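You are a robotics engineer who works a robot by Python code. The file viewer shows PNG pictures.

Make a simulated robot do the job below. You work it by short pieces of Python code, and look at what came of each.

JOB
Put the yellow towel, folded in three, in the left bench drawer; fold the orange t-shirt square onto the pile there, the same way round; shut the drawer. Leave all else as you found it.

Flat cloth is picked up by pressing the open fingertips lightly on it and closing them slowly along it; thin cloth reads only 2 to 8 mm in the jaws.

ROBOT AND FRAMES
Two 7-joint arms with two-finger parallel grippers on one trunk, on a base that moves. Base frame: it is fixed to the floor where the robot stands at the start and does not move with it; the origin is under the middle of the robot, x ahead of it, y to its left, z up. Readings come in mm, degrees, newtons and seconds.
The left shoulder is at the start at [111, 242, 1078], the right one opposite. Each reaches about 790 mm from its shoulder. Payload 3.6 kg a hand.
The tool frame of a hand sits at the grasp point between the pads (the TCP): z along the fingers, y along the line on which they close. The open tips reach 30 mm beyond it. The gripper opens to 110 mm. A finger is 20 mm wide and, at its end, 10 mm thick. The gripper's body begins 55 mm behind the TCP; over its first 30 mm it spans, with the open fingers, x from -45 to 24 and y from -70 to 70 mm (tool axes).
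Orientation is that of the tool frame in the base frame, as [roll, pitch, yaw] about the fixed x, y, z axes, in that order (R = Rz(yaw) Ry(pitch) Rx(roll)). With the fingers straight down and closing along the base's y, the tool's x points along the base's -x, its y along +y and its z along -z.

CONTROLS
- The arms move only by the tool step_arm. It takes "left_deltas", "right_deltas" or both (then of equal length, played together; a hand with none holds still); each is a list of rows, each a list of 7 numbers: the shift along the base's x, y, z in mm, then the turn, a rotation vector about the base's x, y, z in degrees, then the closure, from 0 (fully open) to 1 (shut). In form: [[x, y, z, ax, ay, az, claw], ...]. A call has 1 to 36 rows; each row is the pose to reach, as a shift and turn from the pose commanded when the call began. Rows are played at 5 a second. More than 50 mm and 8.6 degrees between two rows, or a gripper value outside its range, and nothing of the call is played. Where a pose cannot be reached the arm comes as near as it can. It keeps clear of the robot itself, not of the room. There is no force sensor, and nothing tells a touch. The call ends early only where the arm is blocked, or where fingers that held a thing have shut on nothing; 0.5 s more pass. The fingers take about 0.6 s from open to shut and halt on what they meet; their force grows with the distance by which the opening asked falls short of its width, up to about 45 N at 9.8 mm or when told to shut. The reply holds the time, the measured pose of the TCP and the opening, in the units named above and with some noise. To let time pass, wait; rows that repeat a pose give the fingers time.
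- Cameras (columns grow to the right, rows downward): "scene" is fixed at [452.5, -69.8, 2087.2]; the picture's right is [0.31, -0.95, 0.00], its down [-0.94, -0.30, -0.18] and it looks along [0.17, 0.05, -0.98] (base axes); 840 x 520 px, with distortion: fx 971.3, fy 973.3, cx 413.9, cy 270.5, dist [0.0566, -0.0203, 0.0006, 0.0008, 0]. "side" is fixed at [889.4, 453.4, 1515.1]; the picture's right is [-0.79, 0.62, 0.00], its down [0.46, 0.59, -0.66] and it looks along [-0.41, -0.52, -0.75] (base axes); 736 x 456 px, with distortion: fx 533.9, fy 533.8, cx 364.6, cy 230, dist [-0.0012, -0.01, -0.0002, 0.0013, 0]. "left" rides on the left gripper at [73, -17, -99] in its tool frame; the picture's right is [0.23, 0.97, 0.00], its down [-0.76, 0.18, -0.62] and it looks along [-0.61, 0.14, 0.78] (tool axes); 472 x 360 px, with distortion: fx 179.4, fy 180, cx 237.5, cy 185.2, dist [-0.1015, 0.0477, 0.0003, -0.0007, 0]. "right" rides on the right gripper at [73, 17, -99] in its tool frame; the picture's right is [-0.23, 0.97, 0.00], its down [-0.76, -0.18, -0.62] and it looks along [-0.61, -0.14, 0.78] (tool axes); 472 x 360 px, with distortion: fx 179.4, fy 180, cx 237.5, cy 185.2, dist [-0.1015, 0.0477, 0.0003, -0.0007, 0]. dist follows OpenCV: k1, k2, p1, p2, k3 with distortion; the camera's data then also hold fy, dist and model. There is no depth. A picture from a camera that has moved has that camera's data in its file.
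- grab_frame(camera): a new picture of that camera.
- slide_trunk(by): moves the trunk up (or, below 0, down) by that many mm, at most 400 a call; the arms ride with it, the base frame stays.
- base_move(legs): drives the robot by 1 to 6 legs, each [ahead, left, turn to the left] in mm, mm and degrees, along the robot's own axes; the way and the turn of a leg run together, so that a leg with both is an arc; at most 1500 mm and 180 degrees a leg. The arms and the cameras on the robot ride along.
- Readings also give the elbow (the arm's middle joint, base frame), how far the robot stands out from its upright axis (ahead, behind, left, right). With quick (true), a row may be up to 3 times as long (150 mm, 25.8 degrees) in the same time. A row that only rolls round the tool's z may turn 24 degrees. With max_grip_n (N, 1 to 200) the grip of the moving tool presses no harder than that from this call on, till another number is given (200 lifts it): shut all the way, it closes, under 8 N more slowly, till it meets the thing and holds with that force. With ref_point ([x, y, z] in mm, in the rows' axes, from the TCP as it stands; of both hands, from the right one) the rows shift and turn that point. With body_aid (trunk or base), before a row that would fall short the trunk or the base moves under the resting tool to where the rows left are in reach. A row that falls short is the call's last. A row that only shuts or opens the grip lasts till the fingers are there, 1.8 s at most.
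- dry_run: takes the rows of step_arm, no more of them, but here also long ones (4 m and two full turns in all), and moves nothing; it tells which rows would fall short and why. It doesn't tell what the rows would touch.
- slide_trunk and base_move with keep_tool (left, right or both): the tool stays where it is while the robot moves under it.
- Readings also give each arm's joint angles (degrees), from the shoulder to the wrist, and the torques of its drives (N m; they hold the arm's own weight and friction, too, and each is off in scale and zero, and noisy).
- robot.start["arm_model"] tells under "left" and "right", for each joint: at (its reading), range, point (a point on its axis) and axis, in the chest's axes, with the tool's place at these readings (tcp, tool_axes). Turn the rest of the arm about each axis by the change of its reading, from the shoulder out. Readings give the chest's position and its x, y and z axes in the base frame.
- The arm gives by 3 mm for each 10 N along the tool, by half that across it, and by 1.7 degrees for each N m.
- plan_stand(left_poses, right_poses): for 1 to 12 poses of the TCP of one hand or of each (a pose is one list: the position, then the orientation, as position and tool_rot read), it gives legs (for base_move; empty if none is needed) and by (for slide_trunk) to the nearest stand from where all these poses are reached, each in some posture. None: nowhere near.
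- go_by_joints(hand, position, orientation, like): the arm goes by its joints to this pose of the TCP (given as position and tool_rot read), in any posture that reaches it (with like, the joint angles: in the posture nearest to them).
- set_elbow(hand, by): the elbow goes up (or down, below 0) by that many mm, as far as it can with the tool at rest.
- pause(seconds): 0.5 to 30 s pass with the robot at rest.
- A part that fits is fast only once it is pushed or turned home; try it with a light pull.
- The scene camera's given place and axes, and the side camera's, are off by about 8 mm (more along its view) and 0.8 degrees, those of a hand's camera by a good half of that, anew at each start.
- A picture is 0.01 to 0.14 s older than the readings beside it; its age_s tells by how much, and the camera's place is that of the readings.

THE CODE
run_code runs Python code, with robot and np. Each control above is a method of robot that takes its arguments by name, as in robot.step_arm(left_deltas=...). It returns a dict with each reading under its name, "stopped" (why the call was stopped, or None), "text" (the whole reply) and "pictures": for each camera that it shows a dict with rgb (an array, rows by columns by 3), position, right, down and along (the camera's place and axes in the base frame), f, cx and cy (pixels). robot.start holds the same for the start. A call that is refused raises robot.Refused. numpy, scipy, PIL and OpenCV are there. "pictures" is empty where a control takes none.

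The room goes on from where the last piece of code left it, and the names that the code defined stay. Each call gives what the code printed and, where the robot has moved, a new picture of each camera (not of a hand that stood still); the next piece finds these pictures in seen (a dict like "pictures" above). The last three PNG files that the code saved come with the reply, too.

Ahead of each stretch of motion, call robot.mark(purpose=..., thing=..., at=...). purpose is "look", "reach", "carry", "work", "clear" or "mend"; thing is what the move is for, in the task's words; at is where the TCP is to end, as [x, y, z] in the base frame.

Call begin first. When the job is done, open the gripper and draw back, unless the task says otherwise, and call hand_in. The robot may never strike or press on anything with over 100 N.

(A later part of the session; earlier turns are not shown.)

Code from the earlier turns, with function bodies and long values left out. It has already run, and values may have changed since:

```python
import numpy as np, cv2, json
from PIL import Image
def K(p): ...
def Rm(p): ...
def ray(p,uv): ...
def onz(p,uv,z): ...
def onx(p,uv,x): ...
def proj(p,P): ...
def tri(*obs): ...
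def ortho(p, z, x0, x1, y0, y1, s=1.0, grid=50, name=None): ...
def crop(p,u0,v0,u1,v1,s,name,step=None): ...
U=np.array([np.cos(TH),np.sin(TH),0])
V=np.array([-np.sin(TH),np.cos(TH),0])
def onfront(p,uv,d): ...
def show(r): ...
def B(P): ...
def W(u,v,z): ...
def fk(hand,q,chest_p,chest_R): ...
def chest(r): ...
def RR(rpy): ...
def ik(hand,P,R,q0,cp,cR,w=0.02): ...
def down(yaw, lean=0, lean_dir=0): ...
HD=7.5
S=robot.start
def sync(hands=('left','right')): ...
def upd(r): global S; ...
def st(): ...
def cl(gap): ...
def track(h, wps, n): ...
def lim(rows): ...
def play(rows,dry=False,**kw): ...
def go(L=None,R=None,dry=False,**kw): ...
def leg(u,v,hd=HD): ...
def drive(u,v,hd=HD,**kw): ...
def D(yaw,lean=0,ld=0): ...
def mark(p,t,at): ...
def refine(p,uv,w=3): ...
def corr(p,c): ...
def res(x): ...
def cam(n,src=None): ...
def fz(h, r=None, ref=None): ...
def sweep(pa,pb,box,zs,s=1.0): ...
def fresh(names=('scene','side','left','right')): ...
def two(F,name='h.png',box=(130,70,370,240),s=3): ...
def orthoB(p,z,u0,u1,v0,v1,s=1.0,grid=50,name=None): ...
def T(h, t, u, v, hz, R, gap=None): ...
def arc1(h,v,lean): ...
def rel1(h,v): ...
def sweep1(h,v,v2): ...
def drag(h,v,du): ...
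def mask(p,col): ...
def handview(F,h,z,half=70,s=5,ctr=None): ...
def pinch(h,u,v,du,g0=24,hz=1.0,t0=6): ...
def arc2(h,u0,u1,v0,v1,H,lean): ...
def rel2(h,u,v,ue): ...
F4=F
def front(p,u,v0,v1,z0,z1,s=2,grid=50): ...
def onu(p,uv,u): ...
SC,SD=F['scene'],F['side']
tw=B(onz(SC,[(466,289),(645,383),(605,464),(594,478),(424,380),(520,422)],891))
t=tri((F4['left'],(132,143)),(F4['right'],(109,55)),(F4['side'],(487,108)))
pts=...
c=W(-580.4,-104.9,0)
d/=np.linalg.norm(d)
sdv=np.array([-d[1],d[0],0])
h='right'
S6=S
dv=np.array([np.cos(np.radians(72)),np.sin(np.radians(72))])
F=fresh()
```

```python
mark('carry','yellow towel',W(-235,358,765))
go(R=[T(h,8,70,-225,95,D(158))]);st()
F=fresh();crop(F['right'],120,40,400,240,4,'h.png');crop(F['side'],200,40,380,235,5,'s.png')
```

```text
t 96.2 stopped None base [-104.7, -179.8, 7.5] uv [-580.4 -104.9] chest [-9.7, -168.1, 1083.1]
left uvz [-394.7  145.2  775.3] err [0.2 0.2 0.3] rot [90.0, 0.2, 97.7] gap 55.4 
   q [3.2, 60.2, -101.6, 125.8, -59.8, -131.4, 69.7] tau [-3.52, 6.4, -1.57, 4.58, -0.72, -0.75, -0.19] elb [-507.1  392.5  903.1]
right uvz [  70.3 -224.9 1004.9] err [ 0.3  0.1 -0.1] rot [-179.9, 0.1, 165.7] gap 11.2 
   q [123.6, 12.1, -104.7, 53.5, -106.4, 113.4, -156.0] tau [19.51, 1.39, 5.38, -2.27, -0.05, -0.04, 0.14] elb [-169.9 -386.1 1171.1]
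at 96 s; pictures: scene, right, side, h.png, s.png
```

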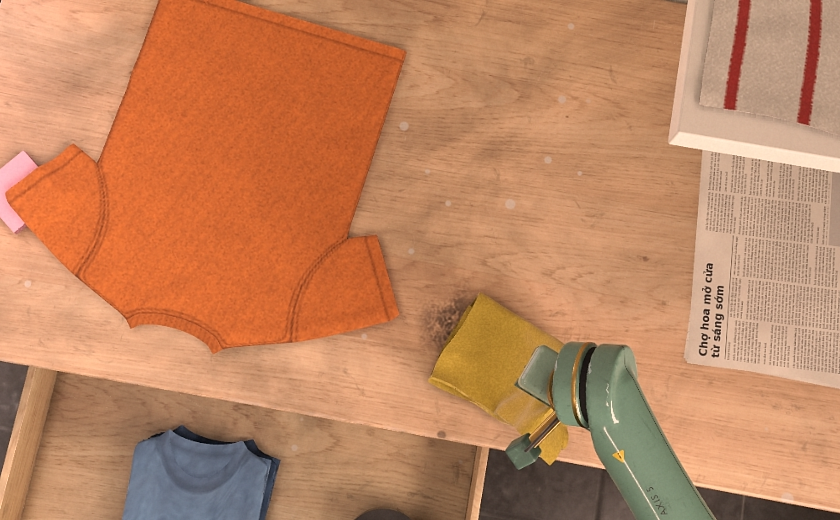

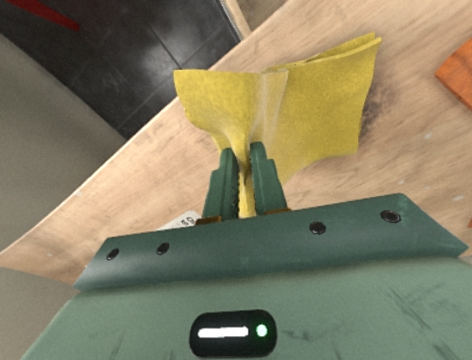

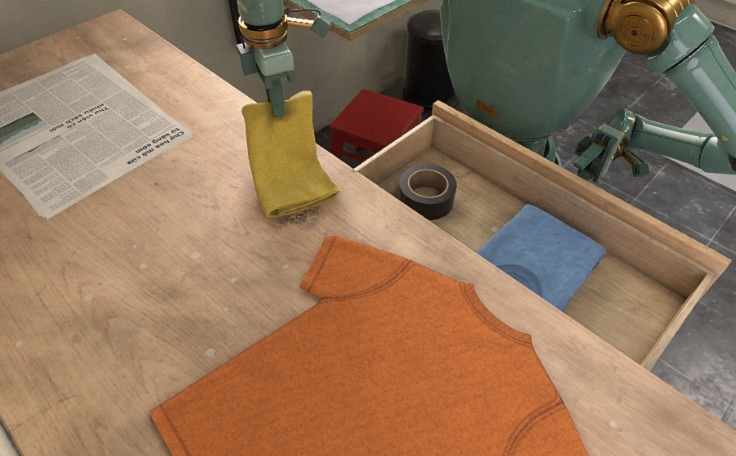

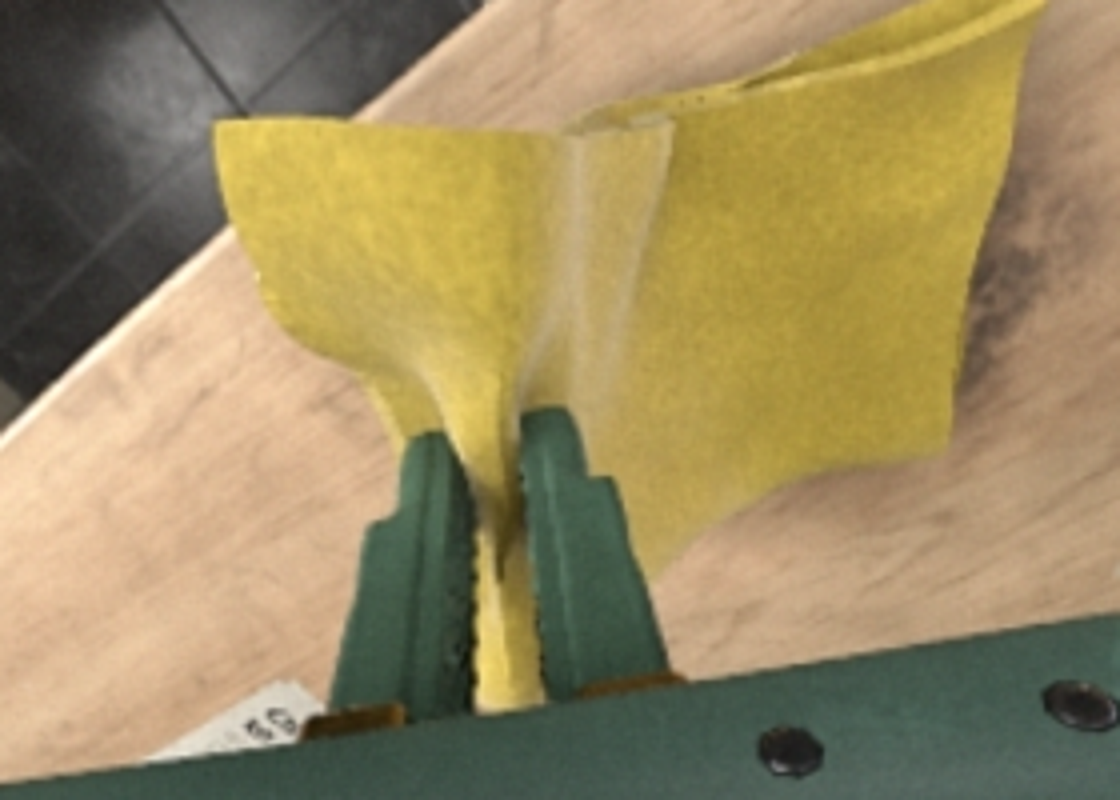

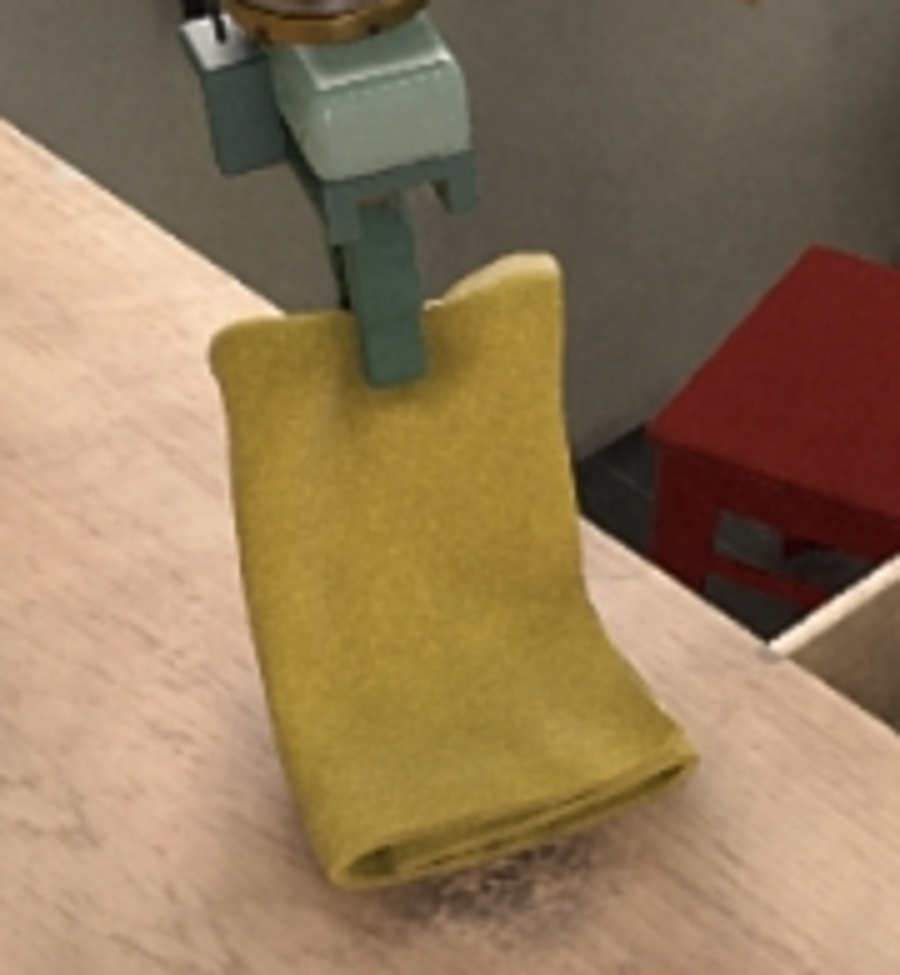

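```python
SC=F['scene'];SH0=SC
ortho(SC,883,440,980,-60,600,2,name='o.png')
pts={'hemR':(405,50),'hemMid':(215,0),'pitR':(349,237),'slvR_low':(378,235),'slvR_tip':(398,316),'shR':(293,342),'colR':(214,352),'colL':(131,328),'shL':(77,277),'slvL_tip':(6,195),'slvL_low':(74,144),'pitL':(98,163),'sideL':(160,0),'pad1':(24,151),'pad2':(16,233)}
for k,p in pts.items():
    P=onz(SC,[p],883)[0];print(k,P.round(0)[:2],B(P)[0][:2])
```

```text
hemR [933.  91.] [484.   28.4]
hemMid [922. 350.] [506.6 285.8]
pitR [675.  82.] [226.7  53.3]
slvR_low [688.  48.] [235.8  17.8]
slvR_tip [598.  -7.] [139.2 -25.7]
shR [528. 106.] [84.3 96.2]
colR [487. 195.] [ 55.1 189.4]
colL [484. 302.] [ 66.  296.1]
shL [523. 388.] [116.4 376.2]
slvL_tip [594. 510.] [202.5 487.8]
slvL_low [682. 454.] [282.8 420.5]
pitL [668. 416.] [263.9 384.9]
sideL [900. 418.] [493.3 356.3]
pad1 [654. 510.] [262.3 479.9]
pad2 [552. 480.] [157.2 463.6]
at 96 s; pictures: o.png
```

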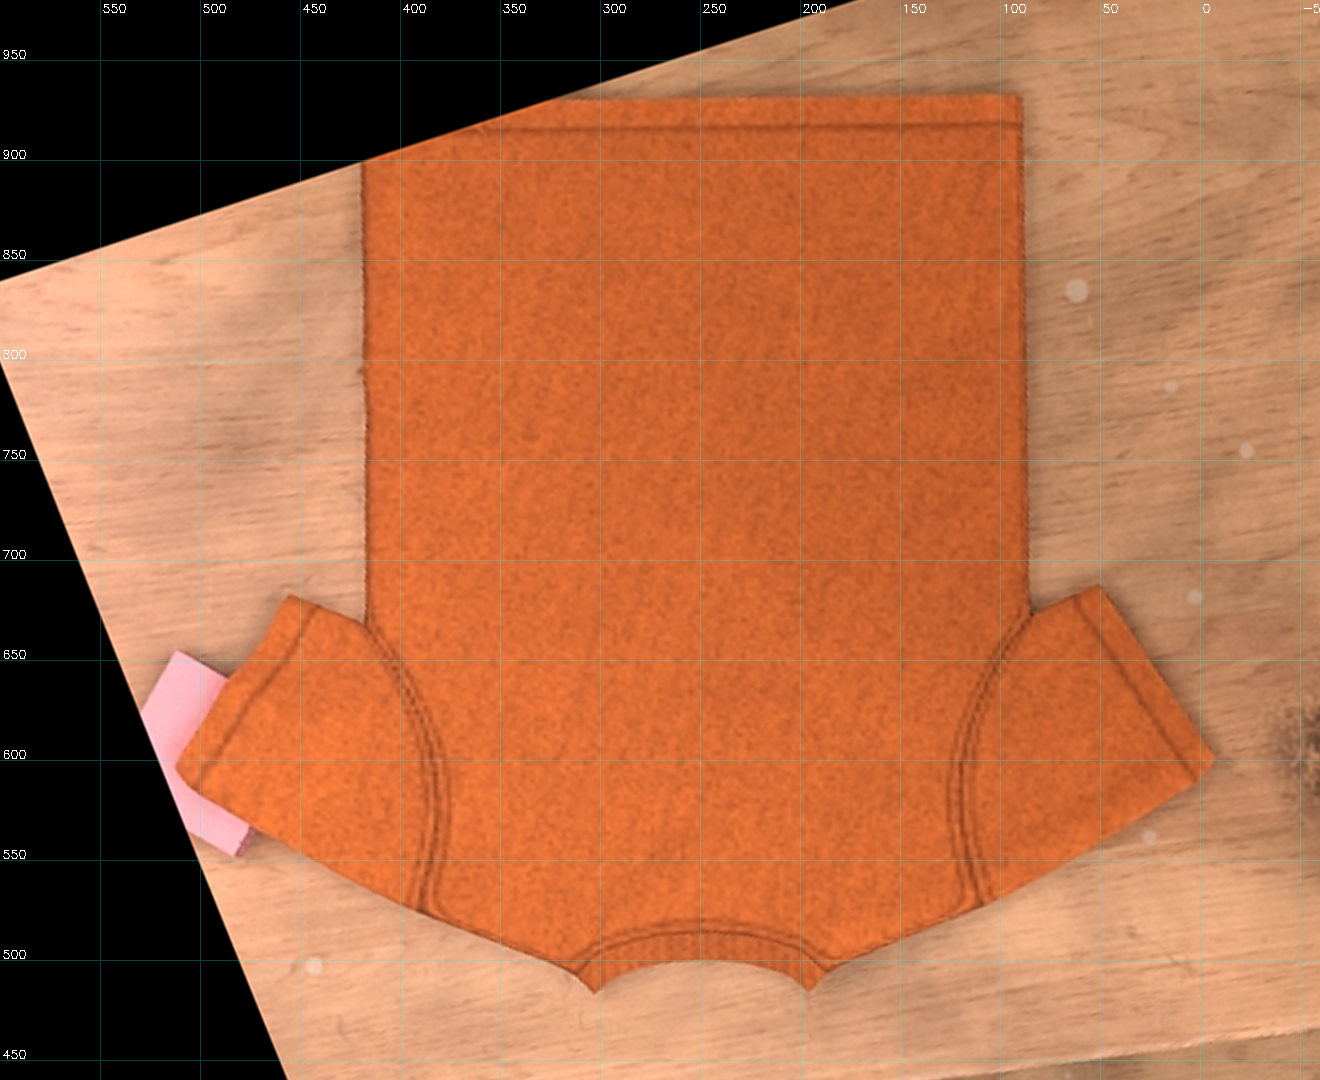

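```python
def segd(a,b,c,d):
    t=np.linspace(0,1,12)[:,None];P=a+(b-a)*t;Q=c+(d-c)*t
    return np.linalg.norm(P[:,None]-Q[None],axis=2).min()
def simple_arm(sh,wr,side,hd):
    d=wr-sh;L=np.linalg.norm(d)
    if L>594 or L<245: return None
    a=(313**2-289.5**2+L*L)/(2*L);r=np.sqrt(max(313**2-a*a,0));n=np.cross([0,0,1],d/L)*side;n/=np.linalg.norm(n)
    return sh+d/L*a+n*r
def chest_ext(hd,front=205,half=185,cx=35):
    t=np.linspace(0,2*np.pi,200);x=cx+(front-cx)*np.sign(np.cos(t))*abs(np.cos(t))**.8;y=half*np.sign(np.sin(t))*abs(np.sin(t))**.8
    return (x*np.cos(hd)-y*np.sin(hd)).max()
def test(u,v,hd,far,near,farhand,lean):
    a=np.radians(hd+HD);c=W(u,v,0);f=np.array([np.cos(a),np.sin(a),0]);l=np.array([-f[1],f[0],0])
    sh={s:c+111*f+s*242*l+[0,0,1078] for s in(1,-1)};sf=1 if farhand=='left' else -1;m=1e9;mr=0
    for (pf,pn) in zip(far,near):
        wf=np.array(pf)+220*np.array([-np.sin(np.radians(lean)),0,np.cos(np.radians(lean))]);wn=np.array(pn)+[0,0,220]
        ef=simple_arm(sh[sf],wf,sf,a);en=simple_arm(sh[-sf],wn,-sf,a)
        if ef is None or en is None: return None
        mr=max(mr,np.linalg.norm(wf-sh[sf]),np.linalg.norm(wn-sh[-sf]))
        A=[(sh[sf],ef),(ef,wf),(wf,np.array(pf))];N=[(sh[-sf],en),(en,wn),(wn,np.array(pn))]
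        m=min(m,min(segd(*p,*q) for p in A for q in N))
    return m,mr
folds={'R':([(908,112,885),(908,160,935),(908,210,895)],[(600,25,885),(600,160,1000),(600,293,895)]),
       'L':([(906,396,885),(906,345,935),(906,302,895)],[(598,470,885),(598,340,1000),(598,218,895)])}
for lean in(0,15,25):
  for k,(far,near) in folds.items():
    for fh in('right','left'):
        best=[]
        for hd in range(-70,71,10):
            u=-50-chest_ext(np.radians(hd),182,175,25)-22
            for v in range(-300,700,25):
                r=test(u,v,hd,far,near,fh,lean)
                if r and r[0]>150: best.append((hd,round(u),v,round(r[0]),round(r[1])))
        print(lean,k,fh,len(best),best[::max(1,len(best)//10)])
```

```text
0 R right 7 [(30, -266, 25, 153, 594), (40, -268, -50, 177, 593), (40, -268, -25, 165, 580), (40, -268, 0, 150, 568), (50, -267, -100, 185, 582), (50, -267, -75, 171, 573), (50, -267, -50, 156, 568)]
0 R left 0 []
0 L right 4 [(40, -268, 175, 154, 591), (50, -267, 100, 175, 593), (50, -267, 125, 163, 589), (50, -267, 150, 150, 587)]
0 L left 0 []
15 R right 18 [(20, -262, 25, 179, 589), (20, -262, 50, 170, 576), (20, -262, 75, 159, 563), (30, -266, -50, 201, 591), (30, -266, -25, 194, 576), (30, -266, 0, 182, 561), (30, -266, 25, 170, 548), (30, -266, 50, 158, 535), (40, -268, -100, 215, 580), (40, -268, -75, 203, 564), (40, -268, -50, 190, 549), (40, -268, -25, 176, 535), (40, -268, 0, 162, 545), (50, -267, -150, 222, 591), (50, -267, -125, 209, 584), (50, -267, -100, 195, 578), (50, -267, -75, 180, 573), (50, -267, -50, 164, 568)]
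15 R left 3 [(-50, -267, 375, 159, 579), (-50, -267, 400, 165, 585), (-40, -268, 350, 155, 592)]
15 L right 14 [(20, -262, 250, 159, 587), (20, -262, 275, 151, 576), (30, -266, 175, 185, 585), (30, -266, 200, 175, 572), (30, -266, 225, 165, 559), (30, -266, 250, 154, 559), (40, -268, 100, 201, 588), (40, -268, 125, 196, 573), (40, -268, 150, 185, 559), (40, -268, 175, 172, 559), (40, -268, 200, 160, 570), (50, -267, 100, 191, 593), (50, -267, 125, 177, 589), (50, -267, 150, 163, 587)]
15 L left 1 [(-50, -267, 575, 156, 594)]
25 R right 29 [(10, -257, 50, 153, 590), (20, -262, -25, 173, 592), (20, -262, 25, 173, 562), (20, -262, 75, 168, 534), (30, -266, -75, 188, 582), (30, -266, -25, 188, 549), (30, -266, 25, 177, 521), (30, -266, 75, 151, 550), (40, -268, -125, 198, 573), (40, -268, -75, 198, 539), (40, -268, -25, 181, 534), (40, -268, 25, 153, 557), (50, -267, -125, 205, 584), (50, -267, -75, 183, 573), (50, -267, -25, 152, 567)]
25 R left 9 [(-50, -267, 350, 160, 586), (-50, -267, 375, 164, 579), (-50, -267, 400, 163, 574), (-50, -267, 425, 161, 575), (-50, -267, 450, 157, 594), (-40, -268, 300, 154, 568), (-40, -268, 325, 155, 558), (-40, -268, 350, 154, 563), (-40, -268, 375, 151, 581)]
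25 L right 23 [(20, -262, 200, 160, 585), (20, -262, 250, 158, 558), (20, -262, 300, 150, 551), (30, -266, 150, 177, 573), (30, -266, 200, 174, 544), (30, -266, 250, 163, 559), (40, -268, 75, 188, 579), (40, -268, 125, 188, 547), (40, -268, 175, 179, 559), (40, -268, 225, 154, 582), (50, -267, 125, 181, 589), (50, -267, 175, 154, 592)]
25 L left 2 [(-50, -267, 575, 154, 594), (-50, -267, 600, 152, 590)]
at 96 s; pictures: none, as the robot has not moved
```

```python
h='right'
ok=go(R=[T(h,7,75,-160,185,D(150,8,0)),T(h,18,-45,-165,215,D(95,10,0))])
if ok:
    drive(-590,30,HD+40);st()
    F=fresh();crop(F['side'],400,60,736,400,3,'s.png')
```

```text
t 102.8 stopped None base [-128.8, -49.6, 47.2] uv [-587.3   27.3] chest [-67.0, 21.5, 1084.0]
left uvz [-609.3  339.5  775. ] err [0. 0. 0.] rot [90.0, 0.2, 137.8] gap 55.4 
   q [4.9, 59.9, -103.6, 125.7, -58.3, -132.9, 70.5] tau [-3.85, 5.87, -1.25, 4.37, -0.72, -0.79, -0.16] elb [-850.4  458.8  901.9]
right uvz [-145.7  324.1 1124.6] err [0. 0. 0.] rot [170.1, 0.8, 142.4] gap 9.9 
   q [135.6, 18.0, -89.3, 84.4, -113.2, 122.6, -69.4] tau [16.22, 1.43, 6.1, -3.2, -0.2, -0.19, -0.28] elb [-102.    31.6 1236.1]
at 103 s; pictures: scene, right, left, side, s.png
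```

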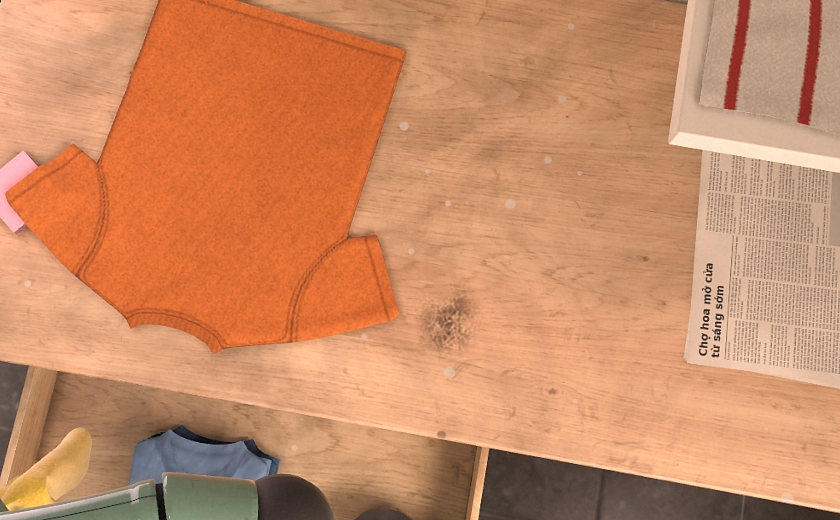

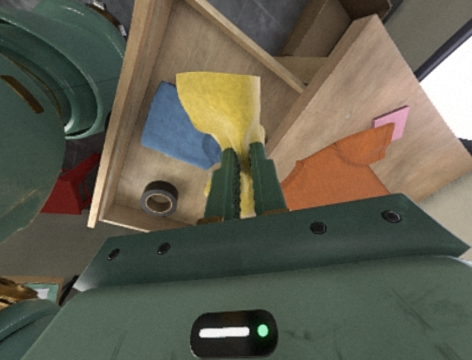

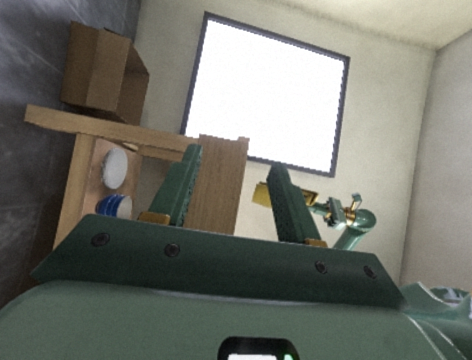

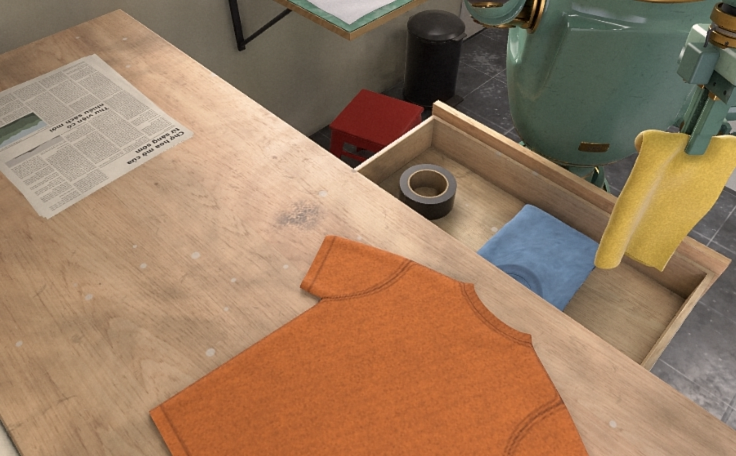

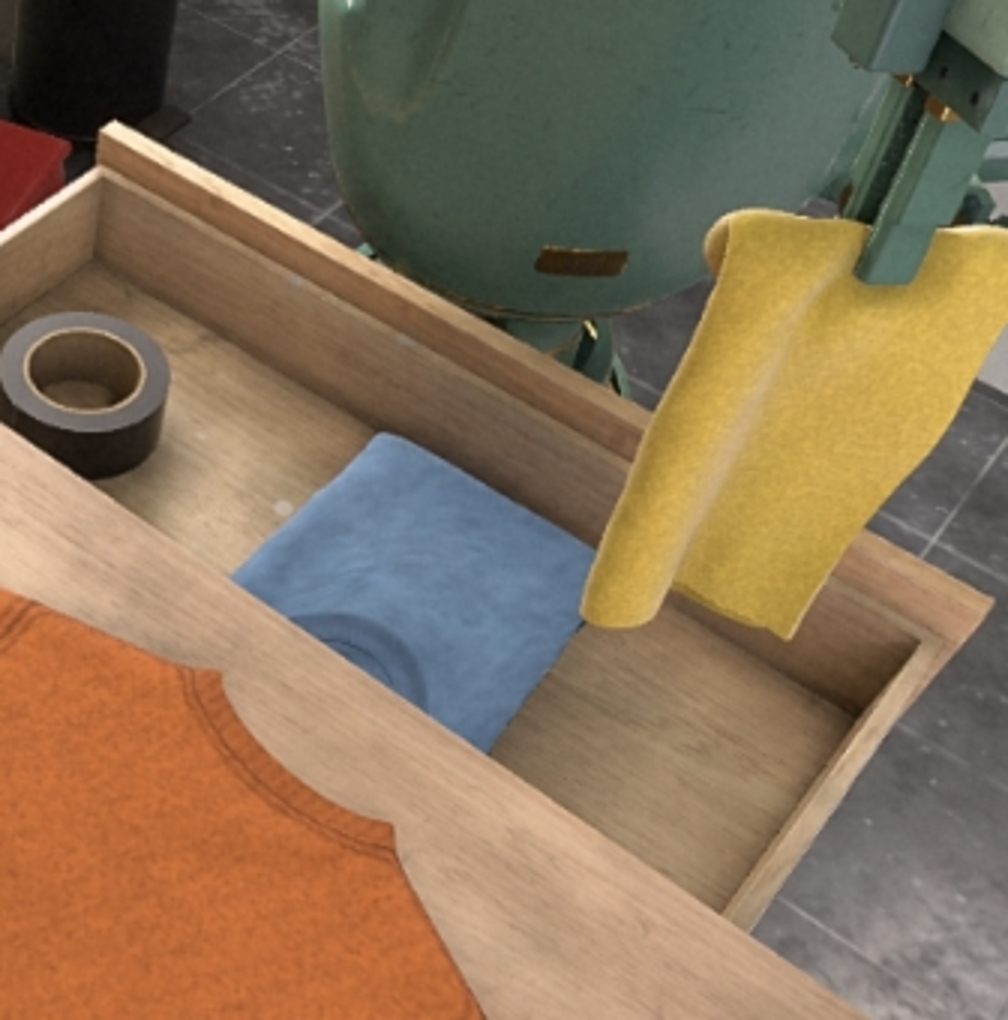

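```python
im=np.array(Image.fromarray(F['left']['rgb']).crop((235,160,365,240)).resize((1170,720),Image.BICUBIC));Image.fromarray(np.rot90(im)).save('l.png')
crop(F['right'],120,40,340,240,4,'h.png')
crop(F['side'],580,110,736,290,6,'s.png',10)
```

```text
at 103 s; pictures: l.png, h.png, s.png
```

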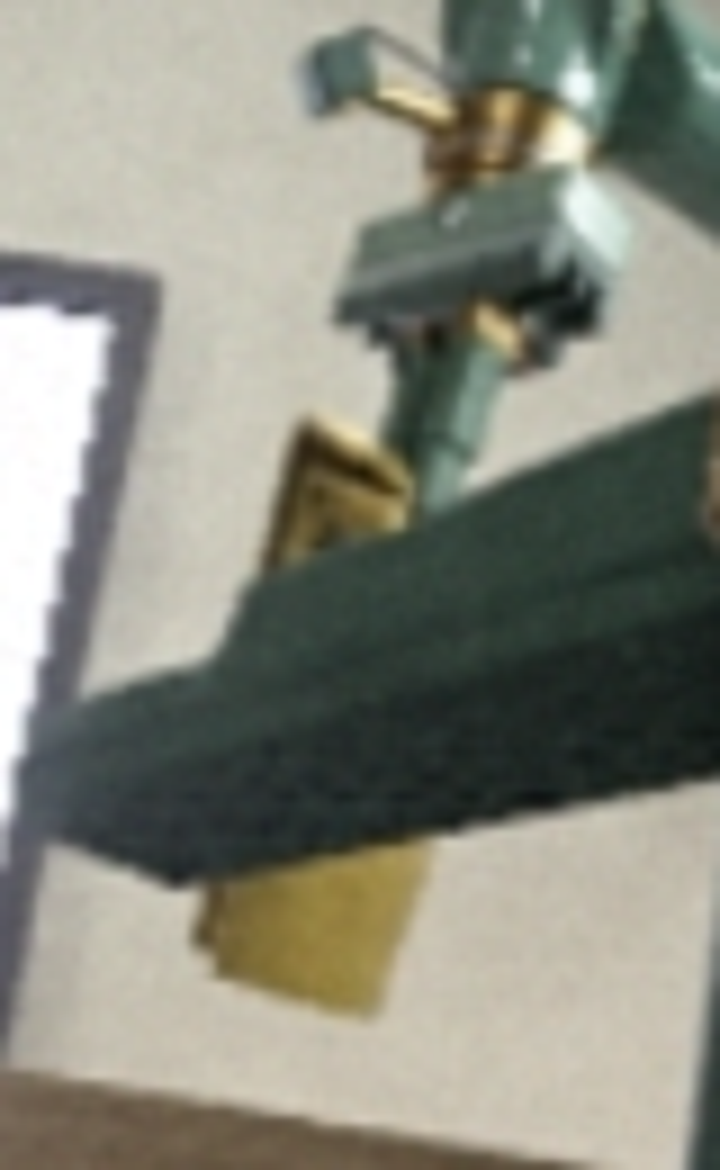

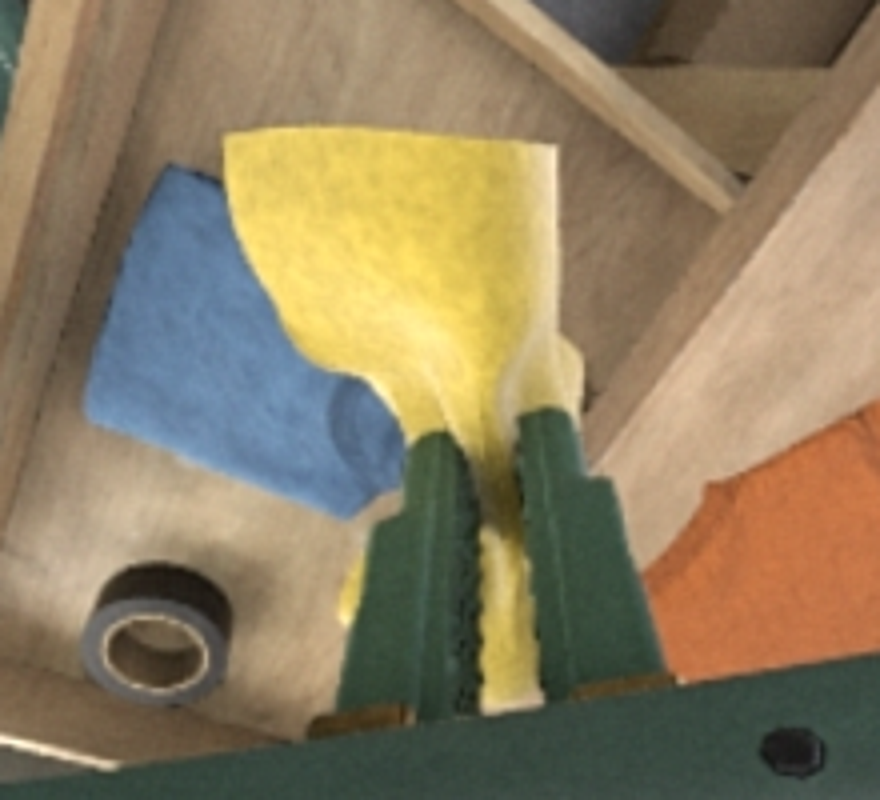

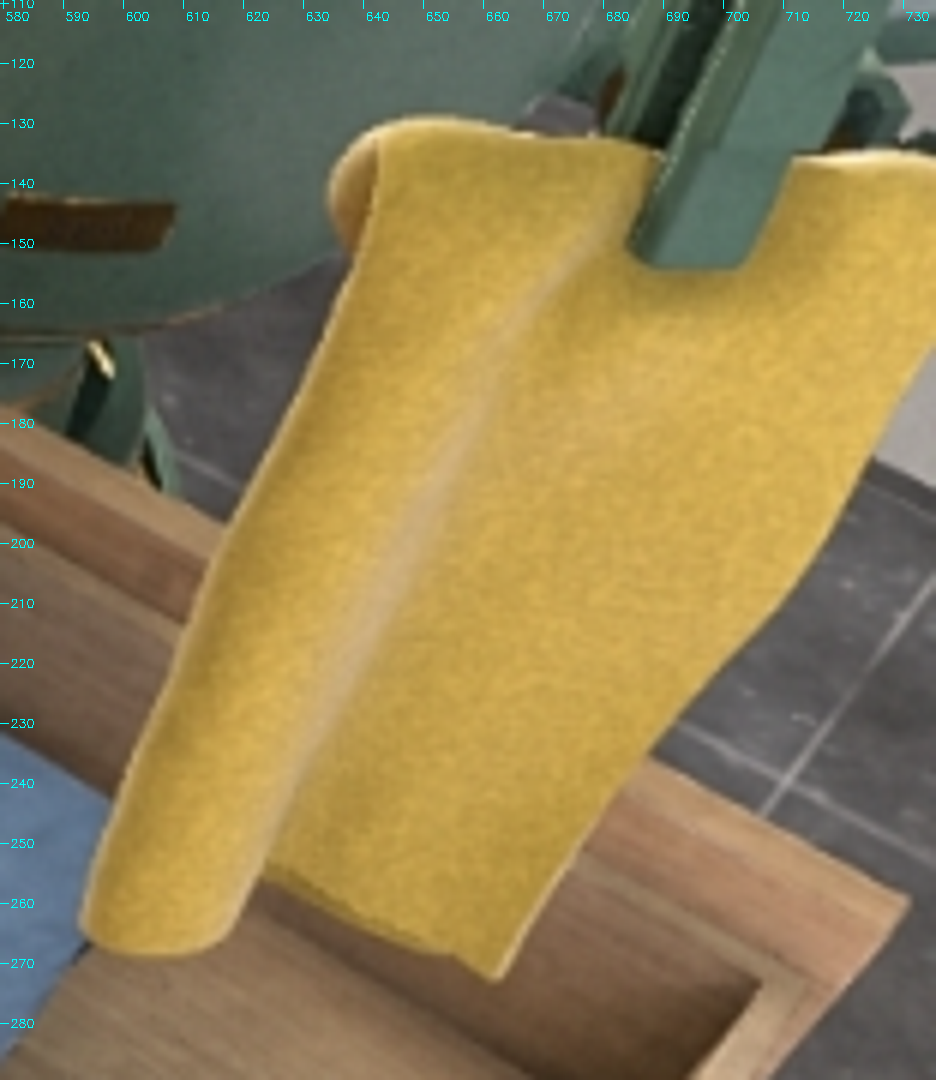

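```python
h='right'
go(R=[T(h,10,-48,354,120,D(90,6,0)),T(h,15,-42,354,45,D(90)),T(h,20,-85,354,-15,D(90))]);st()
F=fresh();crop(F['side'],500,130,736,400,4,'s.png');crop(F['scene'],0,340,300,520,4,'t.png');crop(F['right'],120,40,400,240,4,'h.png')
```

```text
t 108.2 stopped None base [-128.7, -49.7, 47.1] uv [-587.2   27.2] chest [-66.4, 21.4, 1083.3]
left uvz [-608.9  339.2  775. ] err [ 0.4 -0.3  0. ] rot [90.0, 0.2, 137.7] gap 55.4 
   q [4.9, 60.0, -103.7, 125.8, -58.4, -132.9, 70.5] tau [-3.67, 6.0, -1.38, 4.42, -0.71, -0.74, -0.17] elb [-850.4  458.8  901.9]
right uvz [-84.3 353.8 894.3] err [ 0.7 -0.1 -0.7] rot [180.0, 0.1, 97.6] gap 9.4 
   q [106.4, 17.0, -91.3, 75.7, -123.3, 108.9, -26.5] tau [19.2, 0.55, 6.85, -0.58, 0.04, 0.02, 0.01] elb [ -70.1   64.6 1086. ]
at 108 s; pictures: scene, right, side, s.png, t.png, h.png
```

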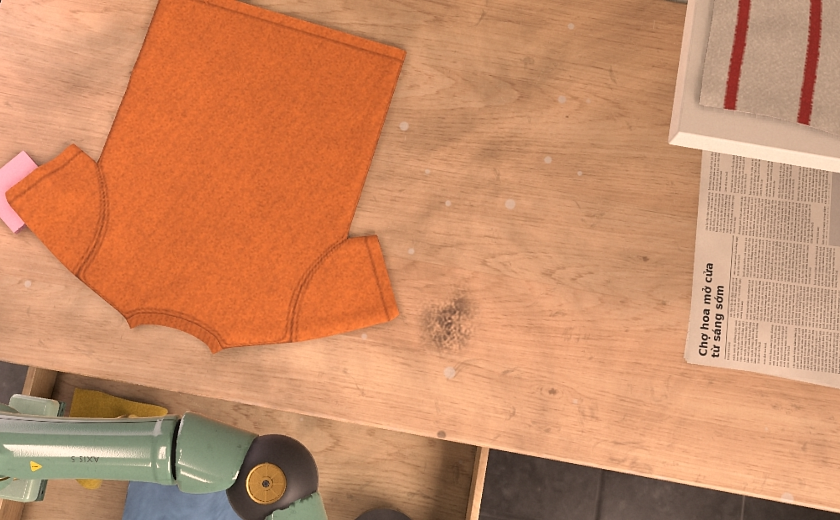

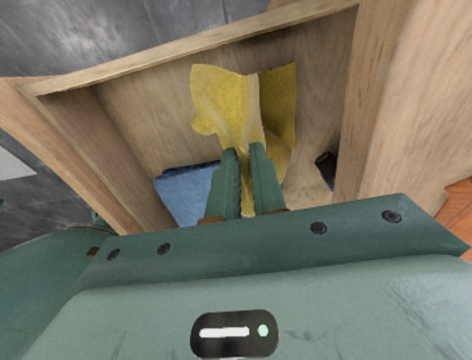

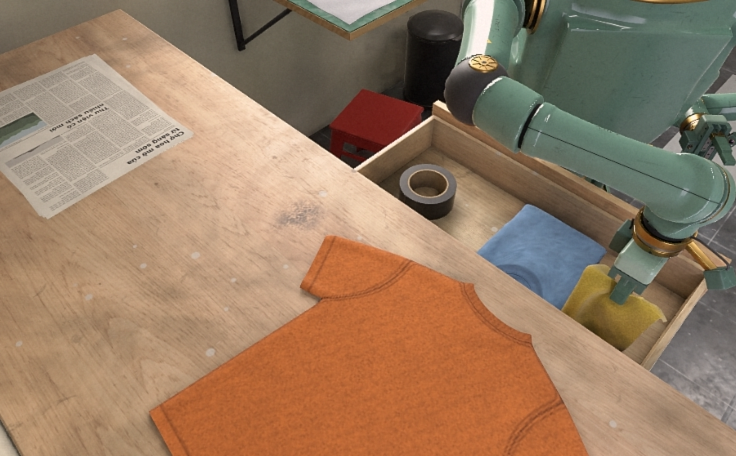

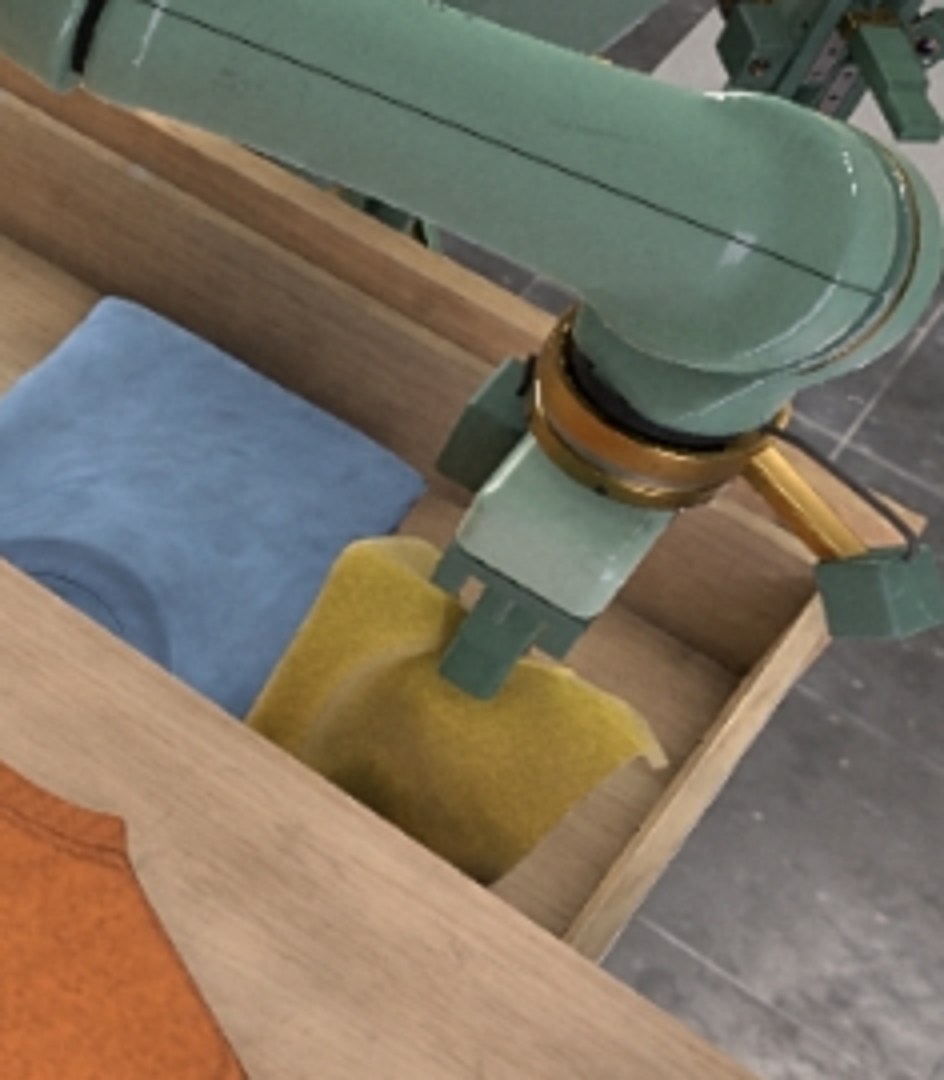

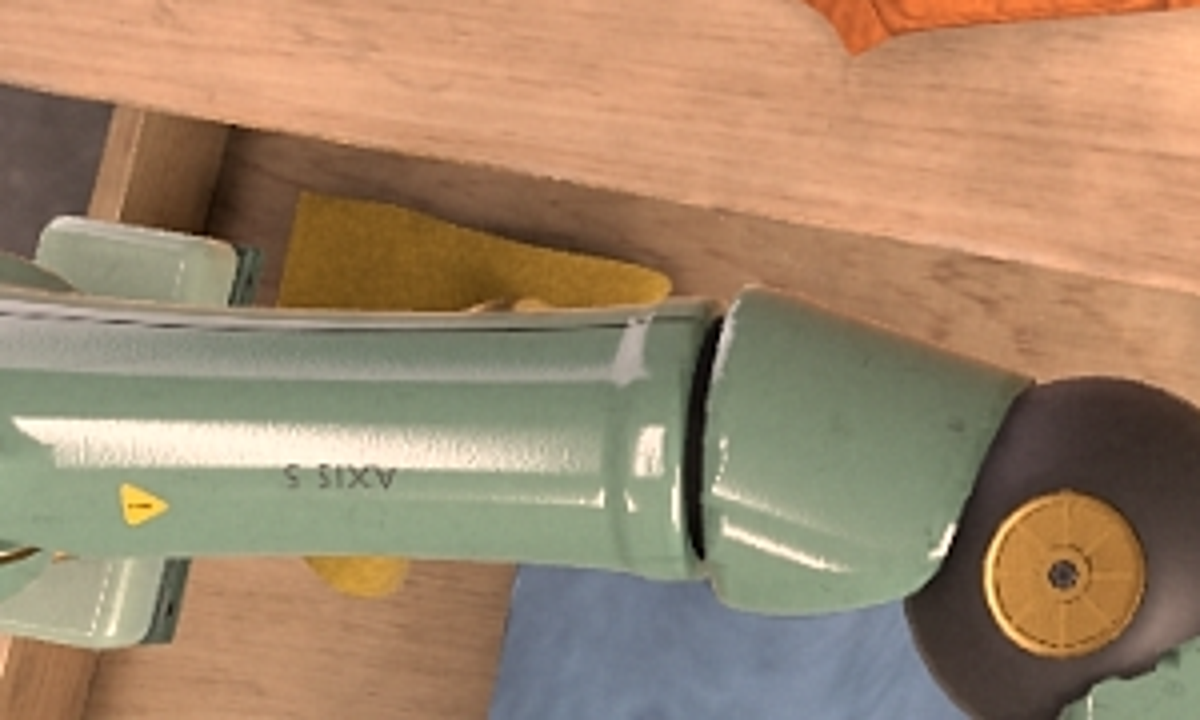

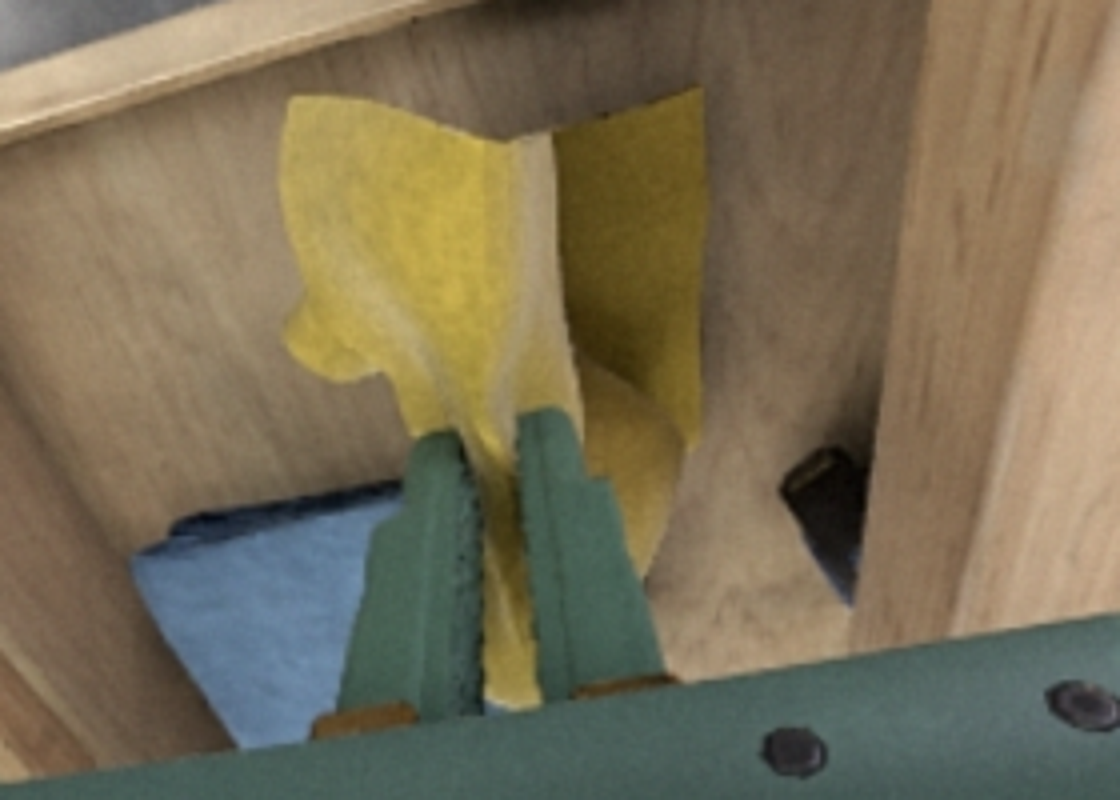

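```python
for z in(728,745,760): print(z,B(onz(F['scene'],[(75.5,388.5),(167,411),(150,405)],z)).tolist())
t=tri((F['scene'],(75.5,388.5)),(F['right'],(295,62)));print(B(t[0]),t[1])
print('dark thing',B(onz(F['right'],[(316,162),(329,152),(333,190)],735)))
print('pile edge',B(onz(F['right'],[(153,179),(220,161),(165,169)],750)))
print('wall foot',B(onz(F['right'],[(93,85),(230,45)],723)),'wall top',B(onz(F['right'],[(38,96),(230,41),(340,10)],800)))
```

```text
728 [[-18.4, 398.5, 728.0], [-26.5, 268.6, 728.0], [-22.6, 293.3, 728.0]]
745 [[-18.4, 392.6, 745.0], [-26.4, 264.3, 745.0], [-22.5, 288.7, 745.0]]
760 [[-18.3, 387.4, 760.0], [-26.2, 260.6, 760.0], [-22.4, 284.7, 760.0]]
[[-15.2 394.2 746.3]] [3.6, 3.6]
dark thing [[ 19.  244.7 735. ]
 [ 39.5 259.4 735. ]
 [ 53.9 174.4 735. ]]
pile edge [[-253.2  282.6  750. ]
 [-132.4  289.9  750. ]
 [-223.4  296.2  750. ]]
wall foot [[-274.5  430.7  723. ]
 [ -81.8  428.1  723. ]] wall top [[-275.5  431.   800. ]
 [ -78.4  429.1  800. ]
 [   9.7  427.5  800. ]]
at 108 s; pictures: none, as the robot has not moved
```

```python
h='right'
go(R=[T(h,5,-74,379,8,D(90)),T(h,9,-105,372,-30,D(90)),T(h,14,-165,359,-85,D(90)),T(h,19,-215,355,-125,D(90)),T(h,22,-226,355,-140,D(90))]);st()
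F=fresh();crop(F['side'],500,130,736,400,4,'s.png');crop(F['scene'],0,340,300,520,4,'t.png');crop(F['right'],120,20,472,240,3,'h.png')
```

```text
t 112.9 stopped None base [-128.7, -49.7, 47.1] uv [-587.2   27.2] chest [-66.6, 21.2, 1083.8]
left uvz [-609.   339.1  775. ] err [ 0.3 -0.4  0. ] rot [90.0, 0.2, 137.7] gap 55.4 
   q [4.9, 59.9, -103.6, 125.7, -58.4, -132.9, 70.5] tau [-3.52, 6.15, -1.6, 4.69, -0.72, -0.77, -0.19] elb [-850.4  458.8  901.9]
right uvz [-225.3  354.1  770.4] err [ 0.8 -0.8  0.4] rot [180.0, 0.0, 97.8] gap 9.4 
   q [90.6, 8.9, -94.2, 88.9, -135.0, 100.4, 0.0] tau [16.05, -0.03, 6.63, 1.74, 0.04, -0.09, 0.06] elb [-102.4   95.4 1000. ]
at 113 s; pictures: scene, right, side, s.png, t.png, h.png
```

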